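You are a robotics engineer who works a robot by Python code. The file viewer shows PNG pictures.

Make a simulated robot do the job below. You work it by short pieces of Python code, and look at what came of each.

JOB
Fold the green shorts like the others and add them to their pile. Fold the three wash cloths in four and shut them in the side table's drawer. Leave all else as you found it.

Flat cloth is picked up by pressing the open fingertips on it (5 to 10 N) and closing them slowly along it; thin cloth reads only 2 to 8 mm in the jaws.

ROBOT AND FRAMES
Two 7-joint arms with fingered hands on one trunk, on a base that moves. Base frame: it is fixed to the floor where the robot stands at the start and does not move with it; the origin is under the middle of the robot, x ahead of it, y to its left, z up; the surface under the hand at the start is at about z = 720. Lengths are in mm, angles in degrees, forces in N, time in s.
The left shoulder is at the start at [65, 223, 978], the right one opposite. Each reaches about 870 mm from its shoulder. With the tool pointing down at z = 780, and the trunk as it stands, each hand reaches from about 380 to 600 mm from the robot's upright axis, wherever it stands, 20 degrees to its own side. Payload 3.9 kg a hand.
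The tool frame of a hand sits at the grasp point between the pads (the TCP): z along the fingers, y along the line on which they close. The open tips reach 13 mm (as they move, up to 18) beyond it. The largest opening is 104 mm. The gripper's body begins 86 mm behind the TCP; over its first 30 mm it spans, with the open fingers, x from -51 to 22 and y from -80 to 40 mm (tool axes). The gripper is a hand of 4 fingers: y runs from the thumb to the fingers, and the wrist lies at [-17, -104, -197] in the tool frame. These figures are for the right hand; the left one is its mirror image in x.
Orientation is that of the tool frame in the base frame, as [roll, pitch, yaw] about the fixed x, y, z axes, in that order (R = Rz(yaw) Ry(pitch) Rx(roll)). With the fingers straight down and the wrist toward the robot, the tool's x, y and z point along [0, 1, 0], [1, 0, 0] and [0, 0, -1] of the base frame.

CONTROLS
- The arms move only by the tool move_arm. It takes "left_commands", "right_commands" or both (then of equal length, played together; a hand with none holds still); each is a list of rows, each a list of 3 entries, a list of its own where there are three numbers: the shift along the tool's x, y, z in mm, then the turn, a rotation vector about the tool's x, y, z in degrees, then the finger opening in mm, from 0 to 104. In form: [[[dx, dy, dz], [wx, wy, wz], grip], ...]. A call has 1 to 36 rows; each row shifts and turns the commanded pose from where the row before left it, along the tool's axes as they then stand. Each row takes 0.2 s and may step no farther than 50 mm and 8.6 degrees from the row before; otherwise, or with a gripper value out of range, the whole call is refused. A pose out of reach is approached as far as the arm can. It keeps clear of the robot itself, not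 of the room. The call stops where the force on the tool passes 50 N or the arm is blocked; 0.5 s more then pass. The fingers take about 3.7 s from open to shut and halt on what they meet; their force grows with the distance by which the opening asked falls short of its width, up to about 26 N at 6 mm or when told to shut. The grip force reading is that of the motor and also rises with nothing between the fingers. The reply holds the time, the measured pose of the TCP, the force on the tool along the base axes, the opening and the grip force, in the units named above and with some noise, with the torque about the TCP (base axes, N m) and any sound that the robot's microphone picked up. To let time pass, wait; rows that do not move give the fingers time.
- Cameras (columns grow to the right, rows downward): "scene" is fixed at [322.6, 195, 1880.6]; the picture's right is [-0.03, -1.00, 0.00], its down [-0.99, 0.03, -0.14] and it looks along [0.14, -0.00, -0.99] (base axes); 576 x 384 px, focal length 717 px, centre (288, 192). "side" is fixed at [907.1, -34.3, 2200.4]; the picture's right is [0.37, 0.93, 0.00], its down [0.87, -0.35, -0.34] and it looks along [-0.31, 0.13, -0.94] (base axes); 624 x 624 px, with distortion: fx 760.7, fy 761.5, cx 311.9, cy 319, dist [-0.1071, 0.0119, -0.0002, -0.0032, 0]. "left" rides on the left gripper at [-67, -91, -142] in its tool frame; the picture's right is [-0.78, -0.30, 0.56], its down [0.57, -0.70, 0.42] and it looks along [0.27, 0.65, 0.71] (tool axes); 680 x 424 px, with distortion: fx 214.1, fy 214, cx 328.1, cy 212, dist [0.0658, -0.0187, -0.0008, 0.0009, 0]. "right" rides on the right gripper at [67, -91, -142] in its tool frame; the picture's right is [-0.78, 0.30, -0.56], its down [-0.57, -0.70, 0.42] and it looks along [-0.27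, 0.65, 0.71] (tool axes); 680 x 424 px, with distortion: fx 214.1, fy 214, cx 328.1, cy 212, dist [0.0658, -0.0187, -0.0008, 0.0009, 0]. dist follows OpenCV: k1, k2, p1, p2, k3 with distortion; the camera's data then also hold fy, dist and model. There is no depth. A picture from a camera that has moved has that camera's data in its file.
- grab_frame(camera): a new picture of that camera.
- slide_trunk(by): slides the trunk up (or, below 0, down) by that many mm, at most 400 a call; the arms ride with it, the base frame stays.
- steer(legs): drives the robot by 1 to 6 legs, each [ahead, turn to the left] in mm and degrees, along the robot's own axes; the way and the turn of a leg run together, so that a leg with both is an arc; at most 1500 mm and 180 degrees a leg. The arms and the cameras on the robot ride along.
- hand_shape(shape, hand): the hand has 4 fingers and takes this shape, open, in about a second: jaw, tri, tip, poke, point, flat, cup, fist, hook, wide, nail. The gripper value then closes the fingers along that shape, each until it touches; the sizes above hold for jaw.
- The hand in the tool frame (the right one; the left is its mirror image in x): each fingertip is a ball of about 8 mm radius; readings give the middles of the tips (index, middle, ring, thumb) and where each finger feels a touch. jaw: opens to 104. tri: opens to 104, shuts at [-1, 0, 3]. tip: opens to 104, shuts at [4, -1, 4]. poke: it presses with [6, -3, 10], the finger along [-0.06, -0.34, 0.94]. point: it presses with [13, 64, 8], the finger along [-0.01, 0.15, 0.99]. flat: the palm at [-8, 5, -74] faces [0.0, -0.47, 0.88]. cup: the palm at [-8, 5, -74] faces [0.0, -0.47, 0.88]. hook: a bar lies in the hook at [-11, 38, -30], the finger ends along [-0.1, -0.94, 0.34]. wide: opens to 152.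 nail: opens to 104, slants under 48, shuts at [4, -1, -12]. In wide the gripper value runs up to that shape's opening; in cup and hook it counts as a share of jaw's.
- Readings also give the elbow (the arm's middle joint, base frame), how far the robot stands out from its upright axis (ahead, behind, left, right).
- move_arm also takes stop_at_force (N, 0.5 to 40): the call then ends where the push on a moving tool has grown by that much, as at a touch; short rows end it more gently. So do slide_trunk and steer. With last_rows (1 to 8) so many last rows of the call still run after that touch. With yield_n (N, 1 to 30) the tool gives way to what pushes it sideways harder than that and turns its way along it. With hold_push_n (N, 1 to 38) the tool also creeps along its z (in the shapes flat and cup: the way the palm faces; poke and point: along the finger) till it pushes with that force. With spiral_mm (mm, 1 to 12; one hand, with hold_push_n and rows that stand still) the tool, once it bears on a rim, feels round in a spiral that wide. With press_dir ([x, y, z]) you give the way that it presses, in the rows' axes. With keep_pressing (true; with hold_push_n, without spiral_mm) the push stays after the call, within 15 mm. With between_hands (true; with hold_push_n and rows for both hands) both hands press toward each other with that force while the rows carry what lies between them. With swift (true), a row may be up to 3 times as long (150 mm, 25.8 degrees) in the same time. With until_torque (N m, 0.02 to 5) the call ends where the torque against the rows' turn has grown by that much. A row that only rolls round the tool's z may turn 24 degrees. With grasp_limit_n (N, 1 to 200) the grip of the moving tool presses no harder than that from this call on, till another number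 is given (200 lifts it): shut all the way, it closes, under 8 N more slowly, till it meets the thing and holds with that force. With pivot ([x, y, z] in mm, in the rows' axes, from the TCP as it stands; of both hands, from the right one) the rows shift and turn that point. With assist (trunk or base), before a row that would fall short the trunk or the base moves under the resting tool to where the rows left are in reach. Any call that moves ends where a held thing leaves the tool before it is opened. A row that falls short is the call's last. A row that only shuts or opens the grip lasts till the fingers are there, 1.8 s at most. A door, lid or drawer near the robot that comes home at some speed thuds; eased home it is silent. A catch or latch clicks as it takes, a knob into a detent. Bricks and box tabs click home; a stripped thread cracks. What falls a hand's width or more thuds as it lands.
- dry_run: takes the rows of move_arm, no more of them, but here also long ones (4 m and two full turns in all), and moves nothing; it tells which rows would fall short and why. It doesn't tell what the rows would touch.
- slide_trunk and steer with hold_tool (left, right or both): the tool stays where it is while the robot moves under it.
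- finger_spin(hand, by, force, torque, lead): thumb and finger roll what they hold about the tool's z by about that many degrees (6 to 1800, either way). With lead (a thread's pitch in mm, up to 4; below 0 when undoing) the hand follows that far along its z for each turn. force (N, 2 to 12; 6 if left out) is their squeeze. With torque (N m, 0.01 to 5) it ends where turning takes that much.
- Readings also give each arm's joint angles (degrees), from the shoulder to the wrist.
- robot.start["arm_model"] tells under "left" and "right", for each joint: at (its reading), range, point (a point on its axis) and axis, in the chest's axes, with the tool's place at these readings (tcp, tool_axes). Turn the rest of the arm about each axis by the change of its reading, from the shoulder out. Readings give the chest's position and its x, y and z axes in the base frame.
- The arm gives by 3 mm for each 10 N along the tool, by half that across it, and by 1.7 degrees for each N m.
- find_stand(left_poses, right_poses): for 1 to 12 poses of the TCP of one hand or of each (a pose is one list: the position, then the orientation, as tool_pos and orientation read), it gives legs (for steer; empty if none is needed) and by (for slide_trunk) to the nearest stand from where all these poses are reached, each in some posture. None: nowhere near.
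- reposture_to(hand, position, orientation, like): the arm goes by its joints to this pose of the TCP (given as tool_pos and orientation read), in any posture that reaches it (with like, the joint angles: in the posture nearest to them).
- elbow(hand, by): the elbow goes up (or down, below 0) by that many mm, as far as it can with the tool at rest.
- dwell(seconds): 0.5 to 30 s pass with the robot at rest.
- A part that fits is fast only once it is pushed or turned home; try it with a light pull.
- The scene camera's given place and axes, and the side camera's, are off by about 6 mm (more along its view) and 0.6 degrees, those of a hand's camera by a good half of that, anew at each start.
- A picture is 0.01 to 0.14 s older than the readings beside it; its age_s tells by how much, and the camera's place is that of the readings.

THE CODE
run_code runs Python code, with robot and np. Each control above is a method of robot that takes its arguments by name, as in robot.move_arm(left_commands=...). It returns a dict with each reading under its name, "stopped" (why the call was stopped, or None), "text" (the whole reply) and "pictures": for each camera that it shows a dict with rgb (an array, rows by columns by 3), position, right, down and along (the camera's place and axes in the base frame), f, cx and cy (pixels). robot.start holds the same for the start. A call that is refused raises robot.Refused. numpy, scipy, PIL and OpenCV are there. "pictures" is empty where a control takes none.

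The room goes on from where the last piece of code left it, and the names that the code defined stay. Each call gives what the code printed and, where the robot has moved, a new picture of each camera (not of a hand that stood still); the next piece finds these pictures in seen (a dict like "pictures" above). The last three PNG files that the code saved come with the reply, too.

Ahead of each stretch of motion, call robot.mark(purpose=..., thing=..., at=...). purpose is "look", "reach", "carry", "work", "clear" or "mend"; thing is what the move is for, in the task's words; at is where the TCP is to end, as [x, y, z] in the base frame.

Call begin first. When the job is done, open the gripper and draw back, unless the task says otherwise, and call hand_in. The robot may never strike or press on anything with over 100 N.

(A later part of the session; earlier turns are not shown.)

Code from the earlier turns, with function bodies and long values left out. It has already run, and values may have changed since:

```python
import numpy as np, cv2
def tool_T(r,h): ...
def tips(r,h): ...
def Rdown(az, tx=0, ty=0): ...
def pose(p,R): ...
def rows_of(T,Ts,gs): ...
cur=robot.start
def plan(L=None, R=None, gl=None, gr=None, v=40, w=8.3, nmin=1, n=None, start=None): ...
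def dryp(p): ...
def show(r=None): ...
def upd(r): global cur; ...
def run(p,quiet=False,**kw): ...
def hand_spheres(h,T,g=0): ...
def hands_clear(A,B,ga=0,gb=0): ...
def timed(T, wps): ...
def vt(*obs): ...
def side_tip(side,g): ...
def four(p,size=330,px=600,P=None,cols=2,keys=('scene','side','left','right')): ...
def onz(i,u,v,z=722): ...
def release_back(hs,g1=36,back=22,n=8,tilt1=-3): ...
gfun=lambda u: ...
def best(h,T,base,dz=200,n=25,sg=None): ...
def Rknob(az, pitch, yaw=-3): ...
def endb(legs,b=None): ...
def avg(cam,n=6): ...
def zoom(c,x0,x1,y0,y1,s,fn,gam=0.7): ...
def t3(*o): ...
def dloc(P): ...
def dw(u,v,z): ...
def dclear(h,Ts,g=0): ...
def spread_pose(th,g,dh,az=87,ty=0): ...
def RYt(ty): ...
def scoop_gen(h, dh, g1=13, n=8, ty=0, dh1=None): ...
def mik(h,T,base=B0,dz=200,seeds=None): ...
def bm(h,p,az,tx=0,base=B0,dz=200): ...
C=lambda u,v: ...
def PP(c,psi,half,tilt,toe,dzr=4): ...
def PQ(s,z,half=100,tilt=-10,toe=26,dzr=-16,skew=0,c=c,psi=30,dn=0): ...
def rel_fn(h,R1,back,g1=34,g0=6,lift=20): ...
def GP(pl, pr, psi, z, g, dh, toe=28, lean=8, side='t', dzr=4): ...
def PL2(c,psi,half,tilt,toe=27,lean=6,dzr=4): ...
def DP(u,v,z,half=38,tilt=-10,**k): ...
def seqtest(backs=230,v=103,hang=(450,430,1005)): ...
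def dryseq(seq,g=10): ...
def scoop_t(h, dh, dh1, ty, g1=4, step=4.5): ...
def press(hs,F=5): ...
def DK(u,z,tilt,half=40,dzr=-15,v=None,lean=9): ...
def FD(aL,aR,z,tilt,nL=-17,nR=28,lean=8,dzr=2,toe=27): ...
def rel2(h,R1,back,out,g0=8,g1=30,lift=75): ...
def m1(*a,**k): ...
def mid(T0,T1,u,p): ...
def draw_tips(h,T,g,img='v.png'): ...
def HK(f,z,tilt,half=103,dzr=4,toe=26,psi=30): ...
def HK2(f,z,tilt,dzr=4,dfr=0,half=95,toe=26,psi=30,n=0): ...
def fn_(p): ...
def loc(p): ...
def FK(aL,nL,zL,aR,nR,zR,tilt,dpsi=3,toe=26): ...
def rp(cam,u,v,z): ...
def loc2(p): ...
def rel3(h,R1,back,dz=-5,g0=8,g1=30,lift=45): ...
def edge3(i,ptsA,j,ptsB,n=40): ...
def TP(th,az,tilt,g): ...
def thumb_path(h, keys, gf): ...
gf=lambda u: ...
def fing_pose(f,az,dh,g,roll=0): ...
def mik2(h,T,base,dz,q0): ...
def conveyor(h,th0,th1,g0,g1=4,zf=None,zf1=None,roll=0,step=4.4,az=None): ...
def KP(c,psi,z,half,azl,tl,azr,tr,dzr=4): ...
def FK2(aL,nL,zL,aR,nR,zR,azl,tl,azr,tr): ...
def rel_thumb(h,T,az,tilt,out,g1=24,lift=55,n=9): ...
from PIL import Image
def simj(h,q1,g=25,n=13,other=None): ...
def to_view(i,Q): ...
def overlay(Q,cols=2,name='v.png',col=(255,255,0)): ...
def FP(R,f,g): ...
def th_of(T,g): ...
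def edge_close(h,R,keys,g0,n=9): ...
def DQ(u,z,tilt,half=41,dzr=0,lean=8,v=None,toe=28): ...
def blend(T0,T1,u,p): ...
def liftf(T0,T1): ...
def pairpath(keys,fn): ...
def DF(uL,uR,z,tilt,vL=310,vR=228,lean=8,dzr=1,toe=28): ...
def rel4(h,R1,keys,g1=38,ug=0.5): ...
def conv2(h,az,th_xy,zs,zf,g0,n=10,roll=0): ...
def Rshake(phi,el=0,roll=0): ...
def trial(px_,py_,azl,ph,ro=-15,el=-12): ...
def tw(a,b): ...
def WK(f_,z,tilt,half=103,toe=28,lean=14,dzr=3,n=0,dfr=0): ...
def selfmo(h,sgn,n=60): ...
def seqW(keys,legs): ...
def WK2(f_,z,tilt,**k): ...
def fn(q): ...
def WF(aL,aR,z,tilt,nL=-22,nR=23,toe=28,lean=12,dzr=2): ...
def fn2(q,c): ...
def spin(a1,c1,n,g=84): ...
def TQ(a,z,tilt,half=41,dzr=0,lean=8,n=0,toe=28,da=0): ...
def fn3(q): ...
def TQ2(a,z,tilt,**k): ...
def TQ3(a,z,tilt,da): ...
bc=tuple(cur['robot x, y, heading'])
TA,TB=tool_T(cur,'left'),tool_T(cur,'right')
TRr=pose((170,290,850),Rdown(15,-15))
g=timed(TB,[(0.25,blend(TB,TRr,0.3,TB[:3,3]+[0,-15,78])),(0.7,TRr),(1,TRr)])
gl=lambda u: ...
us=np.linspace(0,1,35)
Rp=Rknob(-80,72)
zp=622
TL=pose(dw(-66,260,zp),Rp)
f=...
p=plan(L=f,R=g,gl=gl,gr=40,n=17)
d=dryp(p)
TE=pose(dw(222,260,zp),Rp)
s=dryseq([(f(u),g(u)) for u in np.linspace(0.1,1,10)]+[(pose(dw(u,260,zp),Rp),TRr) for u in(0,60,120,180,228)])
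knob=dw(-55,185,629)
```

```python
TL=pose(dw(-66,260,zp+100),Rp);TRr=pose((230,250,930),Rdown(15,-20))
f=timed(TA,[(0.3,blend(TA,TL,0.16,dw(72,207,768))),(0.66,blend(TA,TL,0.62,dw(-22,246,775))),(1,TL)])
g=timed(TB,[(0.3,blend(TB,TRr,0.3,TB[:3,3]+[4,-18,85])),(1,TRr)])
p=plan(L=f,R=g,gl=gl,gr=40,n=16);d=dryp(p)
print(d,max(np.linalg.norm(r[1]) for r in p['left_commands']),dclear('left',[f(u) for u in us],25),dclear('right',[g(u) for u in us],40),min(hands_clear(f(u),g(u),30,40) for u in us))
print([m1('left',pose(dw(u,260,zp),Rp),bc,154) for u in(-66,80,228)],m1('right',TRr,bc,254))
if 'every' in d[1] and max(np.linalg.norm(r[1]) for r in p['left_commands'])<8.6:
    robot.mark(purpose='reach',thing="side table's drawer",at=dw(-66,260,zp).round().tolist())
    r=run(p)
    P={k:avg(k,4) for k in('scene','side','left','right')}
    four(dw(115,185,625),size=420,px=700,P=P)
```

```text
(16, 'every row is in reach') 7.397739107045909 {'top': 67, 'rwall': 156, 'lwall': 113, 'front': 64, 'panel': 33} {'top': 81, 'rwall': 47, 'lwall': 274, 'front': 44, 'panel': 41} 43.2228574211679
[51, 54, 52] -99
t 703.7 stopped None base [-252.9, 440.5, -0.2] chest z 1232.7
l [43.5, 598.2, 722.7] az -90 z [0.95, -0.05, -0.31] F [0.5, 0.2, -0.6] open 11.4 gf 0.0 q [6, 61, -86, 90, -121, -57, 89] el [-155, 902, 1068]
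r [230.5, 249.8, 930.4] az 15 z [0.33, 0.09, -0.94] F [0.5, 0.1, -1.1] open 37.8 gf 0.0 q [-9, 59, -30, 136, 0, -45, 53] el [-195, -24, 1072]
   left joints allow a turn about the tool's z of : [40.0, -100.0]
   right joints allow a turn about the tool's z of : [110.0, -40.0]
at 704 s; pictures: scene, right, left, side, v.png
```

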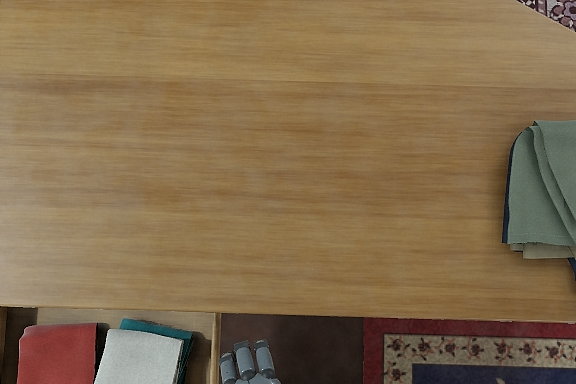

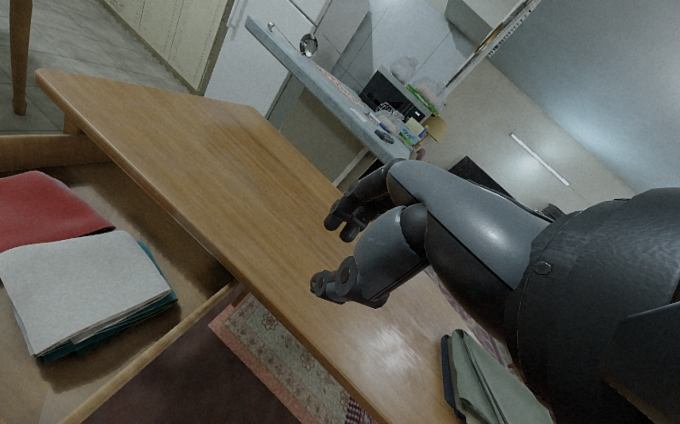

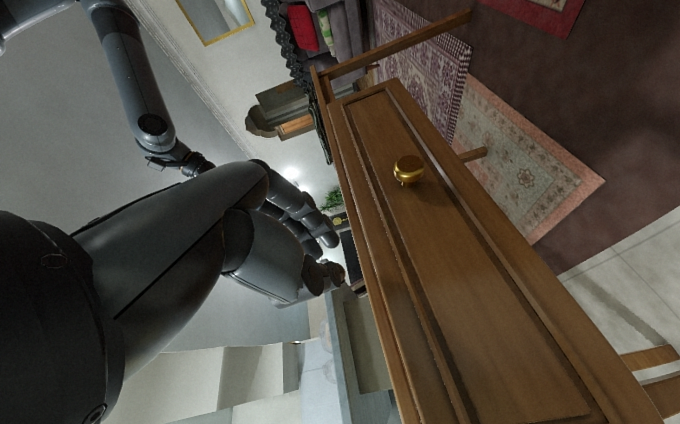

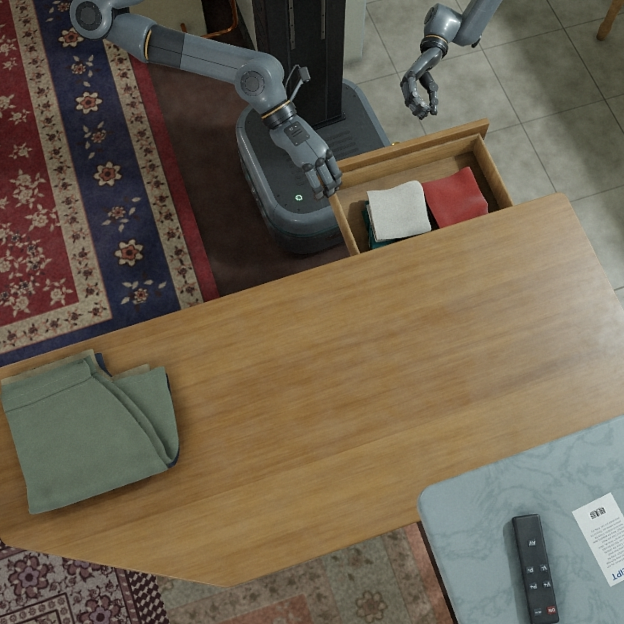

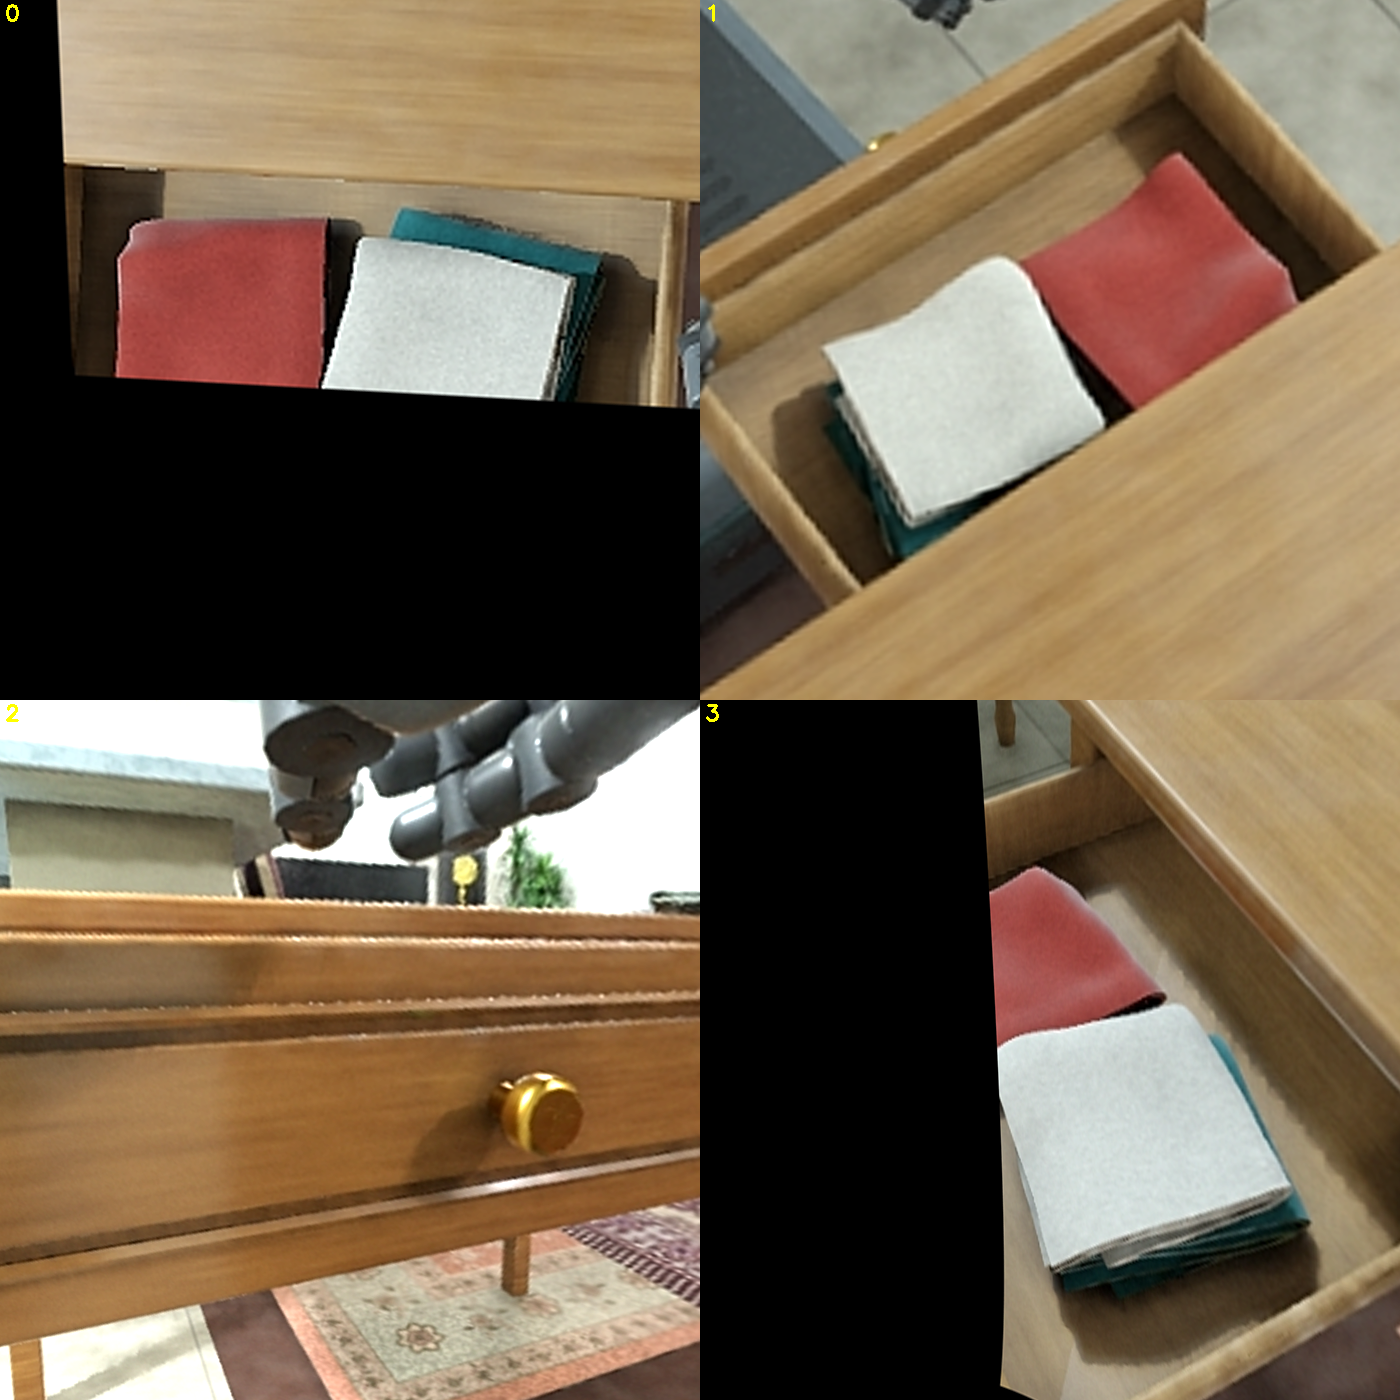

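```python
e=[dloc(onz(1,*uv,693)).round() for uv in[(702,256),(1150,4)]];tp=dloc(tips(cur,'left')).round();print(e,tp)
gap=min(x[0] for x in e)-tp[:,0].max()-9;print('gap',gap)
if gap>8:
    robot.mark(purpose='reach',thing="side table's drawer",at=dw(-66,260,zp).round().tolist())
    r=robot.slide_trunk(by=-100);upd(r);show()
    T=tool_T(cur,'left');print(dloc(T[:3,3]).round())
    print(robot.dry_run(left_commands=rows_of(T,[pose(dw(u,260,zp),Rp) for u in(-40,0,60,120,180,210,232)],12))['text'][:250])
    P=four(dw(-30,240,630),size=260,px=600,keys=('side','left'))
```

```text
[array([-25.,  36., 693.]), array([-14., 356., 693.])] [[-66. 245. 716.]
 [-60. 250. 733.]
 [-57. 252. 754.]
 [-65. 275. 720.]]
gap 23.0
t 705.4 stopped None base [-252.9, 440.5, -0.2] chest z 1133.7
l [43.9, 597.7, 623.3] az -90 z [0.95, -0.05, -0.31] F [0.6, 0.3, -0.9] open 11.4 gf 0.0 q [6, 61, -86, 90, -120, -57, 89] el [-155, 902, 968]
r [231.1, 249.8, 831.1] az 15 z [0.33, 0.09, -0.94] F [0.3, 0.2, -1.4] open 37.8 gf 0.0 q [-9, 60, -30, 136, 0, -45, 54] el [-193, -26, 975]
[-67. 259. 623.]
every row is in reach
left fingertips at the last pose, as now bent (base frame): [[344.0, 567.0, 614.0], [350.0, 571.0, 632.0], [353.0, 574.0, 652.0], [346.0, 597.0, 617.0]]
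at 705 s; pictures: scene, right, left, side, v.png
```

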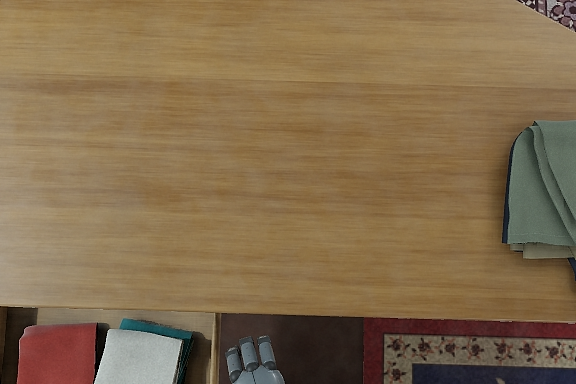

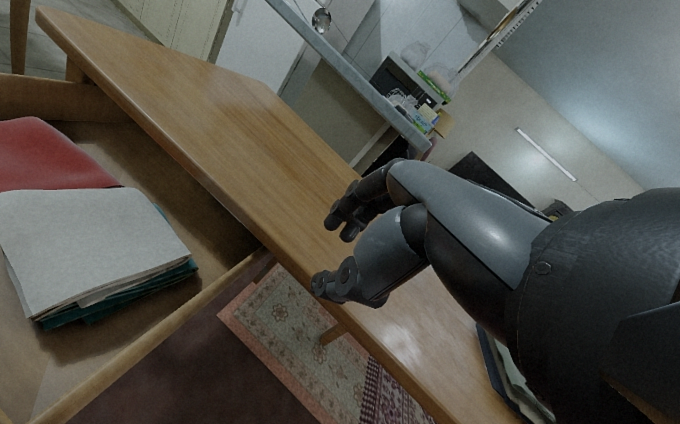

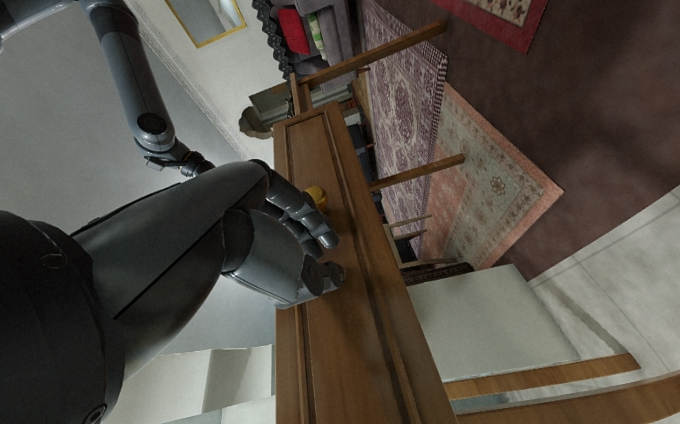

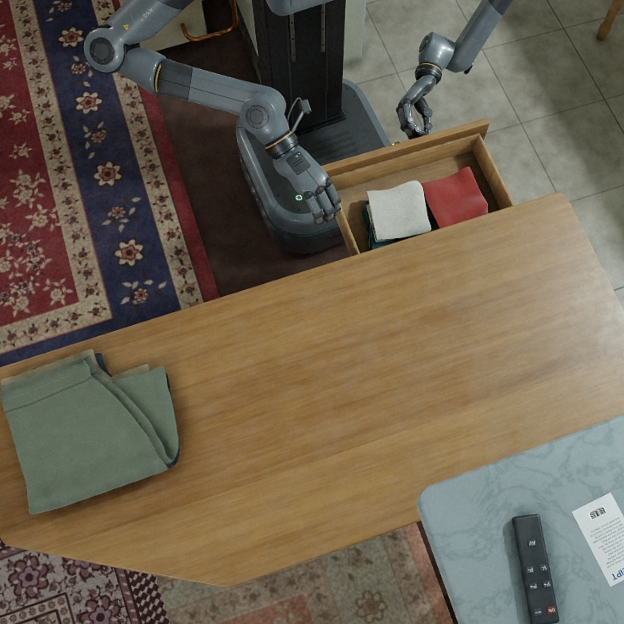

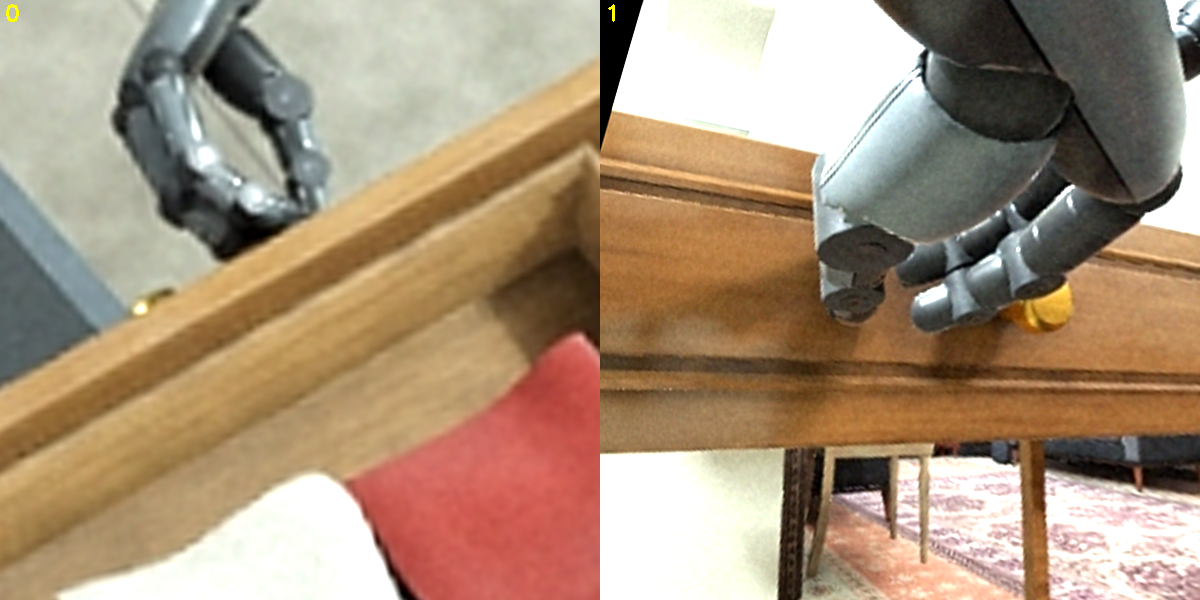

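```python
T=tool_T(cur,'left')
steps=[6,7,6,5,5,6,8,11,14,16,17,17,17,17,17,17,16,15,13,11,9,7];uu=-66+np.cumsum(steps);print(uu[-1])
p={'left_commands':rows_of(T,[pose(dw(u,260,zp),Rp) for u in uu],12)}
robot.mark(purpose='work',thing="side table's drawer",at=dw(224,260,zp).round().tolist())
r=run(p);print(r['text'][-400:]);print(dloc(tips(cur,'left')).round())
P=four(dw(200,185,650),size=420,px=600)
```

```text
191
t 710.2 stopped None base [-252.9, 440.5, -0.2] chest z 1133.8
l [300.8, 584.9, 621.1] az -90 z [0.95, -0.06, -0.31] F [-2.9, 0.3, 0.0] open 11.4 gf 0.1 q [32, 46, -84, 64, -122, -44, 115] el [-26, 840, 957]
r [230.8, 249.8, 830.5] az 15 z [0.33, 0.09, -0.94] F [0.4, 0.1, -1.4] open 37.8 gf 0.0 q [-9, 60, -30, 135, -1, -45, 54] el [-193, -25, 975]
   left_touch : [None, None, [35.3, 12.3, 8.9], None]
   left joints allow a turn about the tool's z of : [230.0, -80.0]
 [-8.9, 60.0, -30.0, 135.4, -0.6, -45.0, 54.1]
right_elbow: [-193.2, -24.8, 975.1]
left joints allow a turn about the tool's z of: [230.0, -80.0]
trunk travel left (down, up): [-586.0, 354.0]
robot x, y, heading: [-252.9, 440.5, -0.2]
stands out: [570.0, 240.0, 460.0, 550.0]
chest position: [-252.3, 436.2, 1133.8]
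chest axes: [[1.0, 0.0023, 0.0003], [-0.0023, 1.0, 0.0039], [-0.0003, -0.0039, 1.0]]
[[192. 245. 615.]
 [197. 249. 632.]
 [200. 252. 652.]
 [193. 274. 618.]]
at 710 s; pictures: scene, left, side, v.png
```

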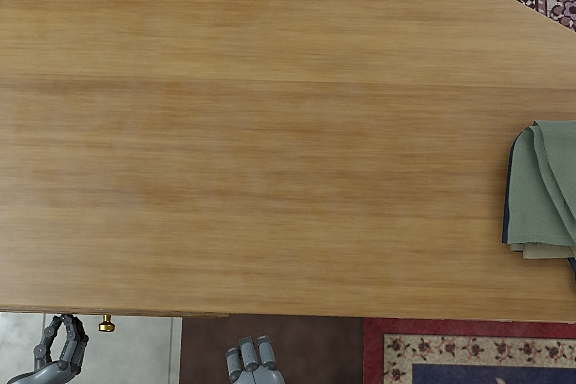

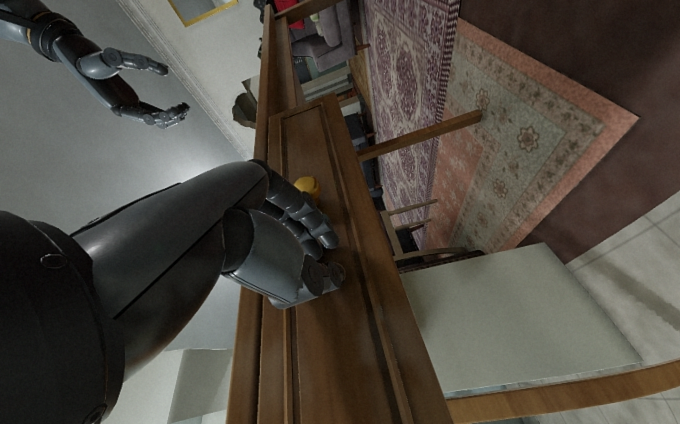

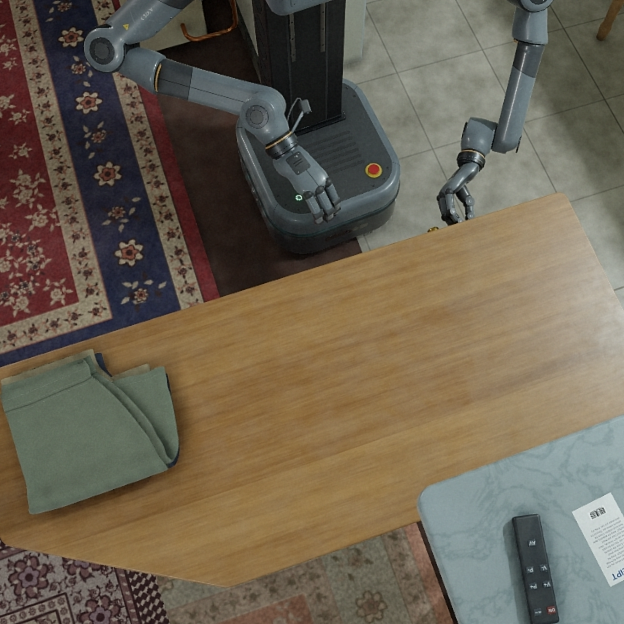

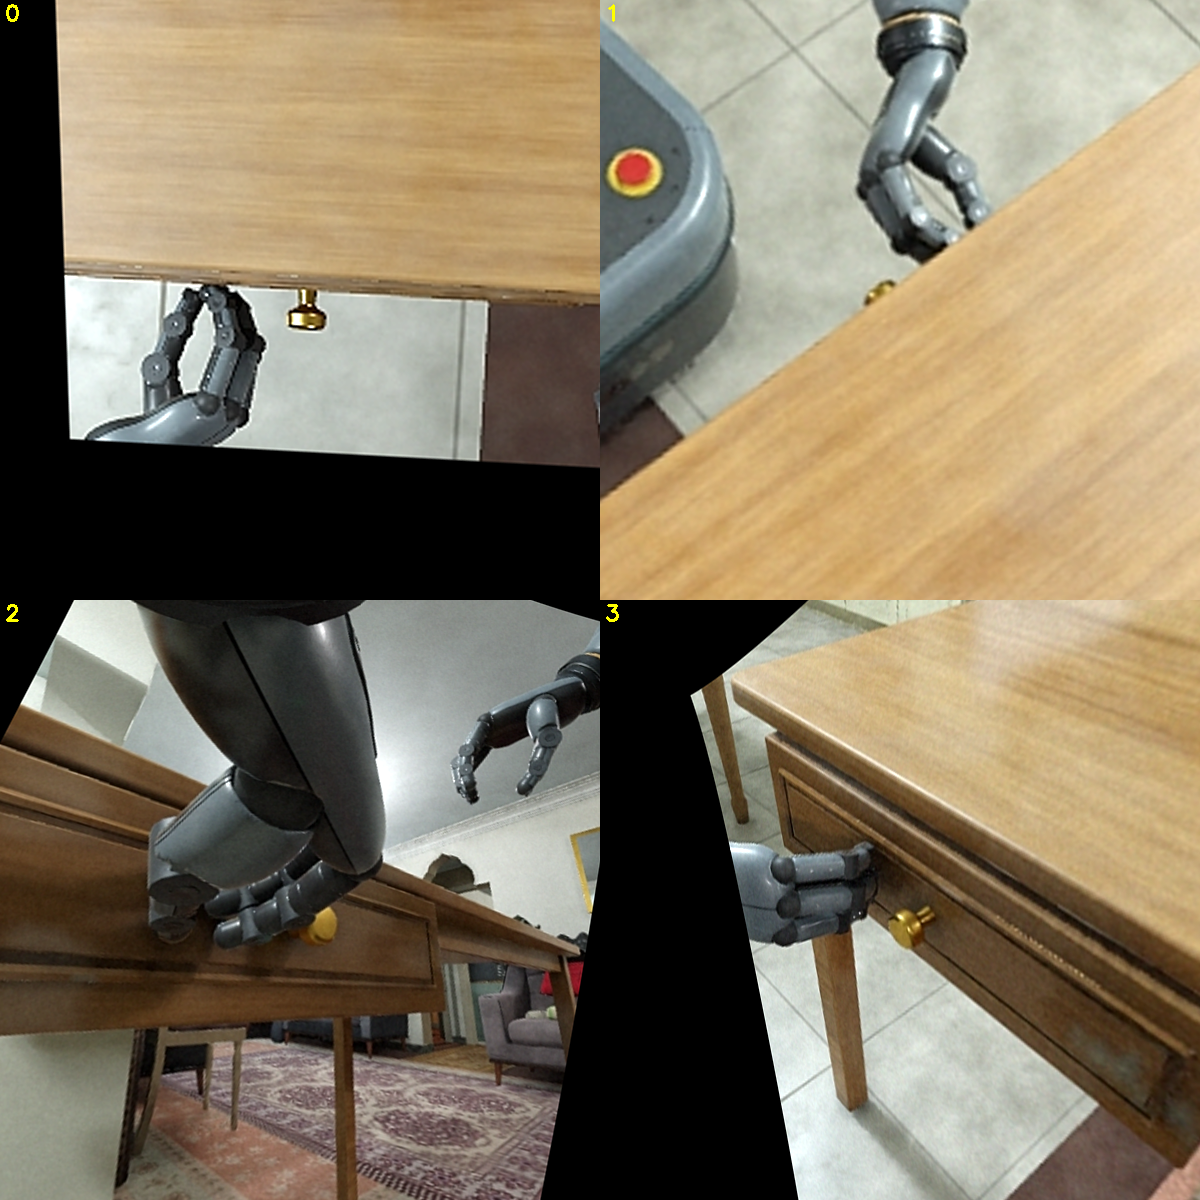

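```python
print('knob',onz(0,305,322,629).round())
T=tool_T(cur,'left');uu=np.arange(195,236,4)
p={'left_commands':rows_of(T,[pose(dw(u,260,zp),Rp) for u in uu],12)}
r=run(p,stop_at_force=8);print(dloc(tool_T(cur,'left')[:3,3]).round(1),dloc(tips(cur,'left')).round(),[l for l in r['text'].split('\n') if 'sound' in l or 'heard' in l])
P=four(dw(220,185,650),size=420,px=600)
```

```text
knob [291. 512. 629.]
t 712.5 stopped stopped in row 9 (left hand): the force on the tool changed by as much as was asked; the commanded pose now lies on the row's line, as far along as the tool got base [-252.8, 440.5, -0.2] chest z 1133.8
l [324.8, 583.7, 621.3] az -90 z [0.95, -0.05, -0.31] F [-3.7, 0.0, -1.0] open 11.4 gf 0.1 q [35, 44, -85, 59, -123, -43, 118] el [-12, 828, 957]
r [230.6, 249.8, 830.6] az 15 z [0.33, 0.09, -0.94] F [0.7, 0.3, -0.5] open 37.8 gf 0.0 q [-9, 60, -30, 135, -1, -45, 54] el [-193, -25, 975]
   left_touch : [None, None, [34.8, 12.3, 8.4], None]
   left joints allow a turn about the tool's z of : [230.0, -80.0]
   heard : thud
   stopped in row 9 (left hand) : the force on the tool changed by as much as was asked; the commanded pose now lies on the row's line, as far along as the tool got
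[214.  259.6 621.3] [[216. 245. 615.]
 [222. 249. 632.]
 [226. 251. 652.]
 [217. 274. 618.]] ['heard: thud']
at 713 s; pictures: scene, left, side, v.png
```

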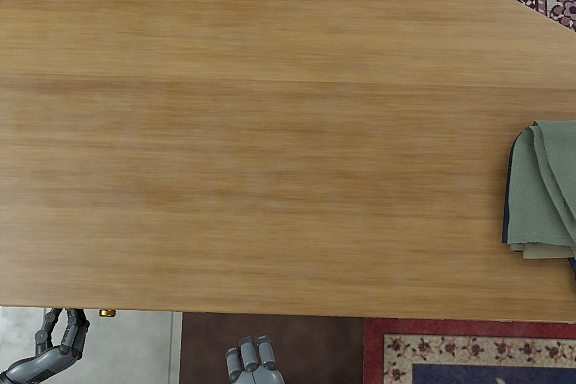

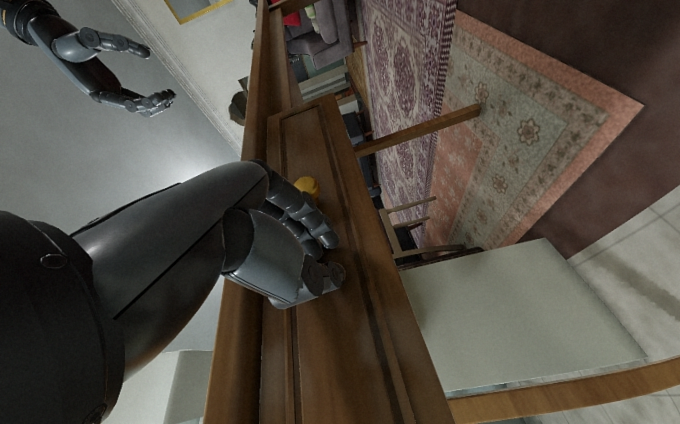

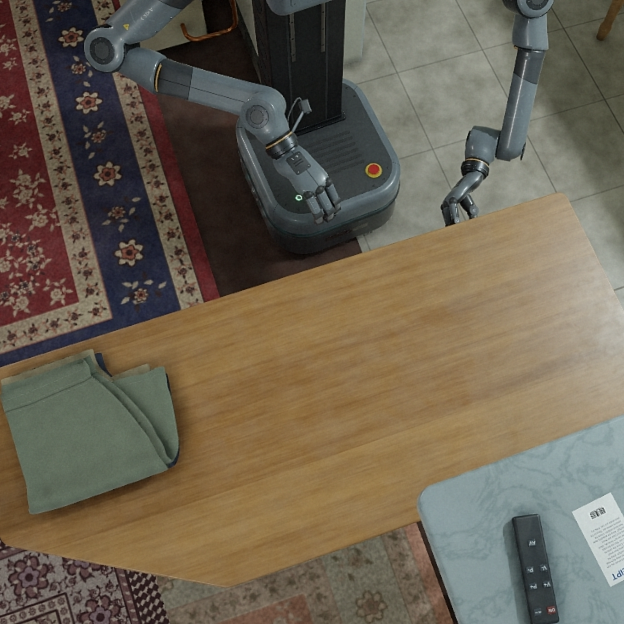

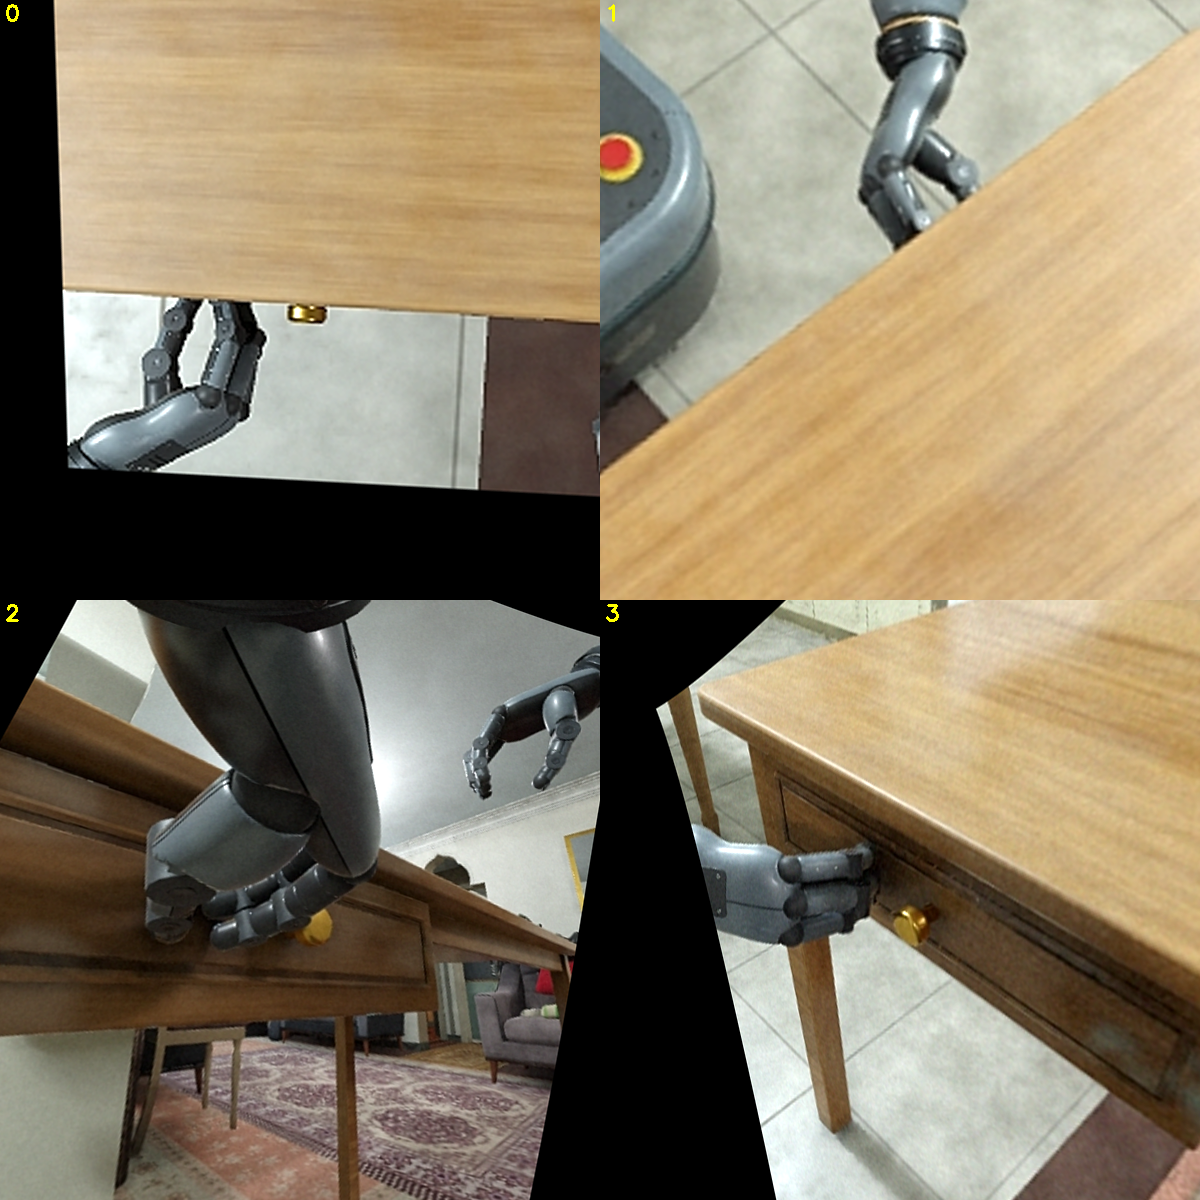

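```python
T=tool_T(cur,'left');TL=pose(dw(70,275,720),Rknob(-60,55))
f=timed(T,[(0.4,pose(dw(150,262,632),Rp)),(1,TL)]);gl=lambda u:12 if u<0.15 else min(60,12+(u-0.15)*70)
p=plan(L=f,gl=gl,n=10);d=dryp(p);print(d,dclear('left',[f(u) for u in np.linspace(0,1,15)],40)['top'])
if 'every' in d[1]:
    robot.mark(purpose='clear',thing="side table's drawer",at=TL[:3,3].round().tolist())
    r=run(p)
S0=robot.start['pictures'];s1=avg('scene',4);d1=avg('side',4)
Image.fromarray(np.vstack([cv2.resize(x['rgb'],(1152,768),interpolation=cv2.INTER_CUBIC) for x in(S0['scene'],s1)])).save('a.png')
Image.fromarray(np.hstack([cv2.resize(x['rgb'],(936,936),interpolation=cv2.INTER_CUBIC) for x in(S0['side'],d1)])).save('b.png')
Image.fromarray(np.hstack([cv2.resize(x['rgb'][290:335,80:140],(600,450),interpolation=cv2.INTER_CUBIC) for x in(S0['scene'],s1)])).save('v.png')
```

```text
(10, 'every row is in reach') 19
t 715.0 stopped None base [-252.9, 440.5, -0.2] chest z 1133.8
l [184.6, 606.3, 721.6] az -74 z [0.82, -0.04, -0.58] F [0.6, 0.3, -0.5] open 58.2 gf 0.1 q [21, 75, -80, 107, -101, -38, 113] el [-107, 931, 1045]
r [231.0, 249.8, 830.3] az 15 z [0.33, 0.09, -0.94] F [1.0, 0.3, -0.6] open 37.8 gf 0.0 q [-9, 60, -30, 135, -1, -45, 54] el [-193, -25, 975]
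   left joints allow a turn about the tool's z of : [260.0, -200.0]
at 715 s; pictures: scene, left, side, a.png, b.png, v.png
```

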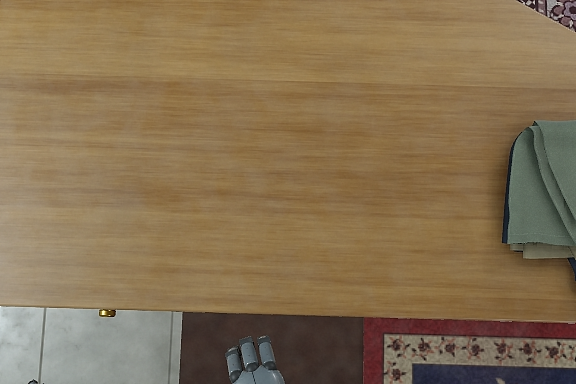

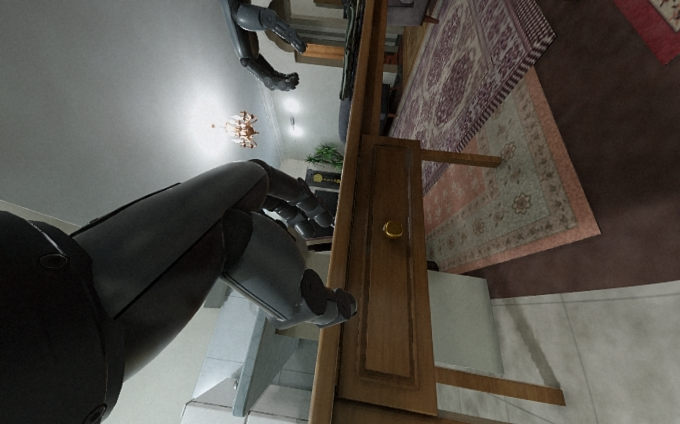

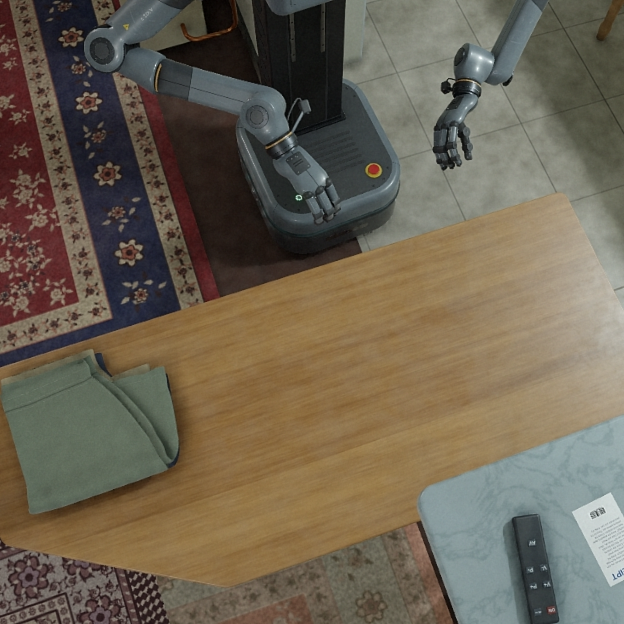

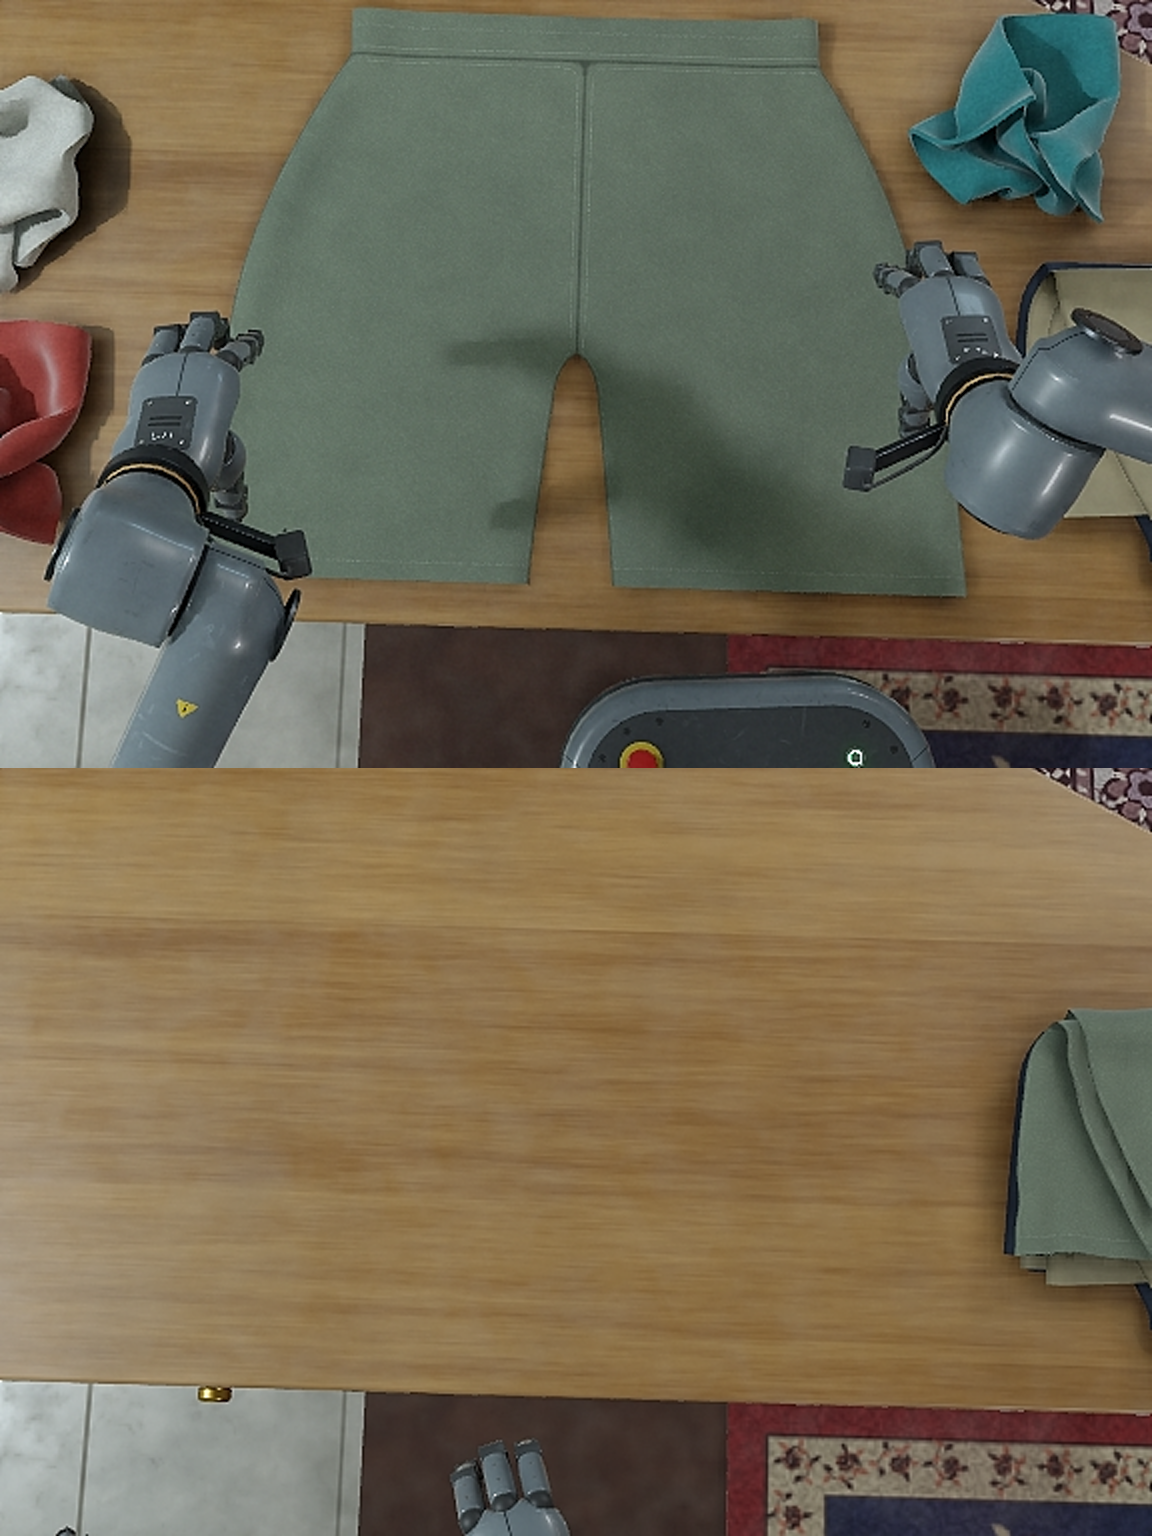

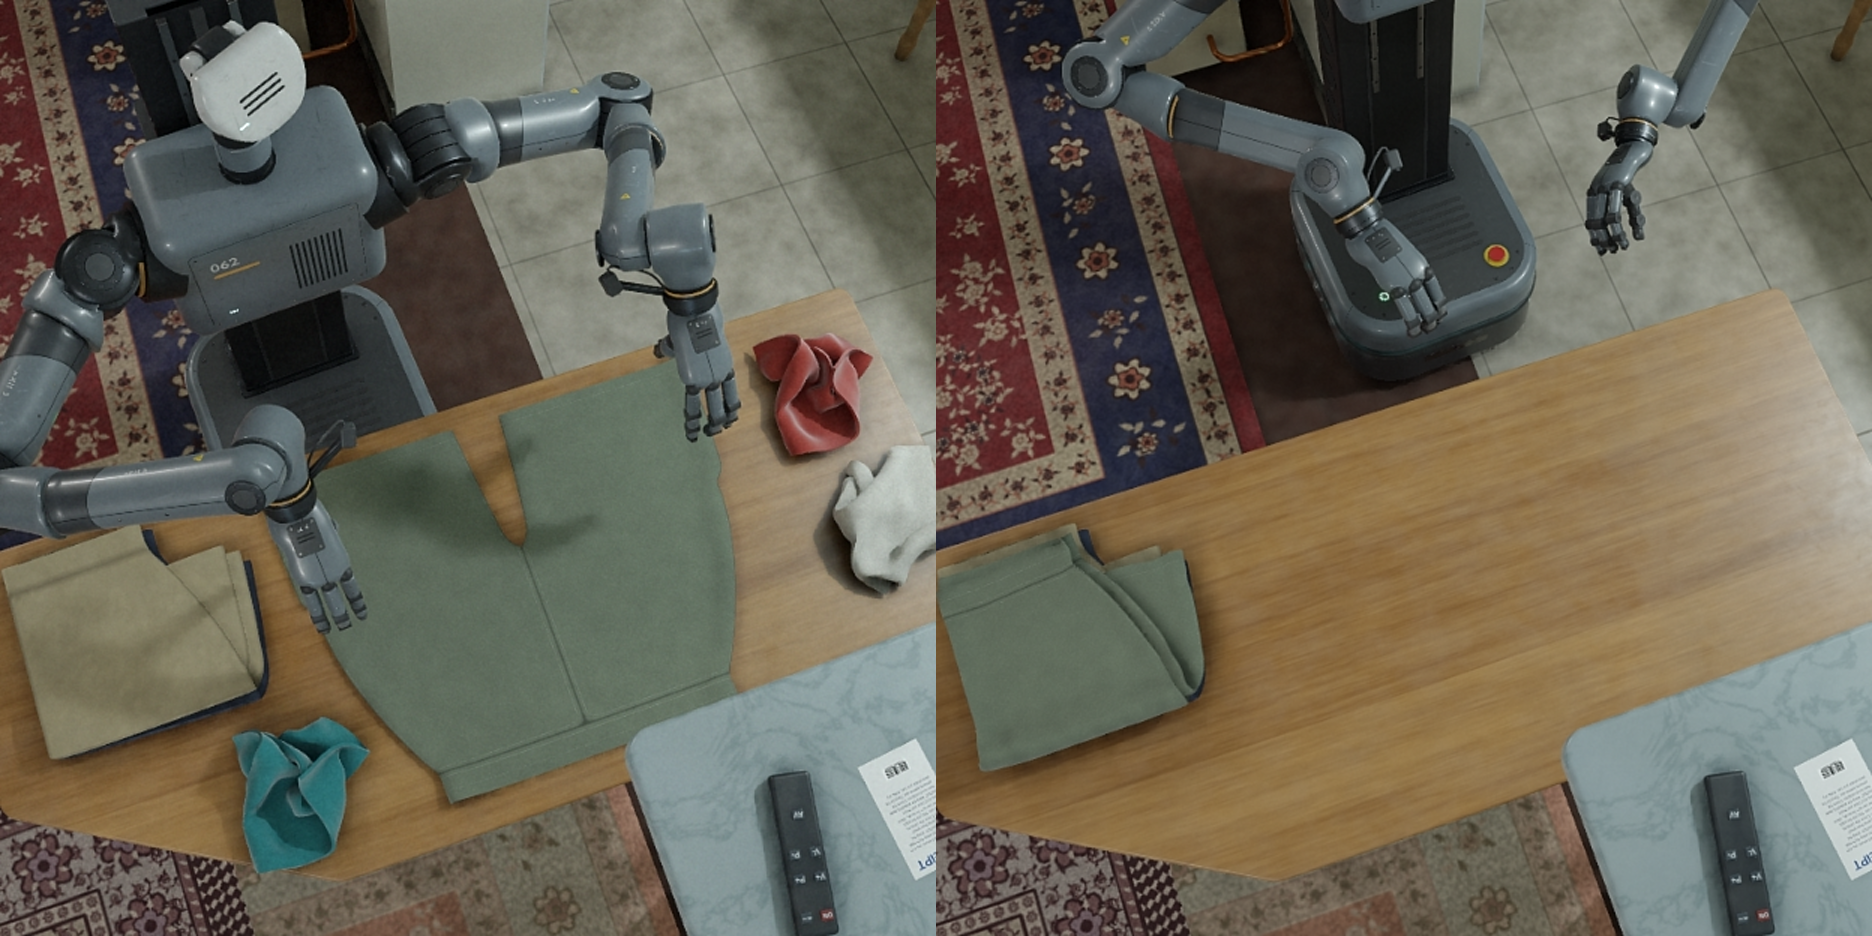

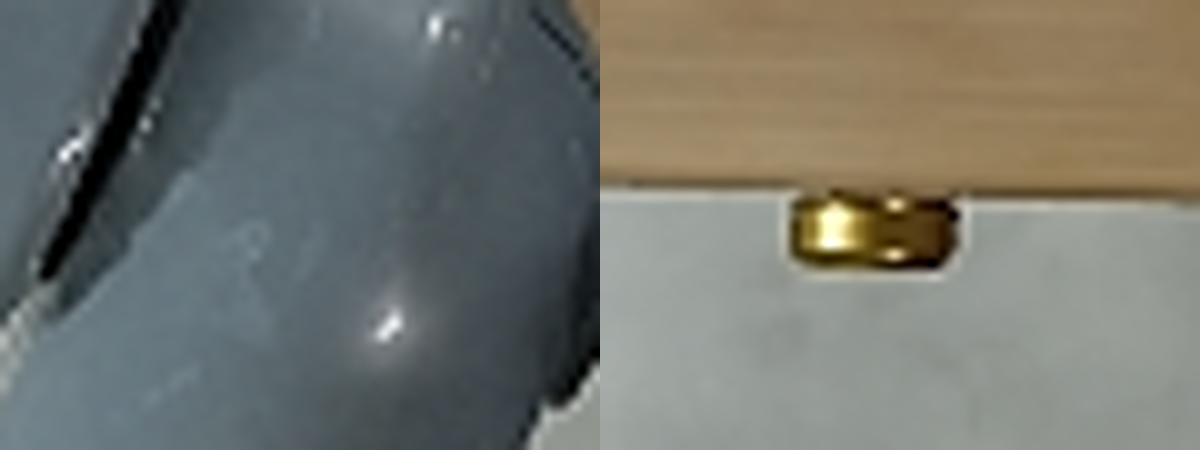

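Request:
hand_in()

```text
Handed in.
```

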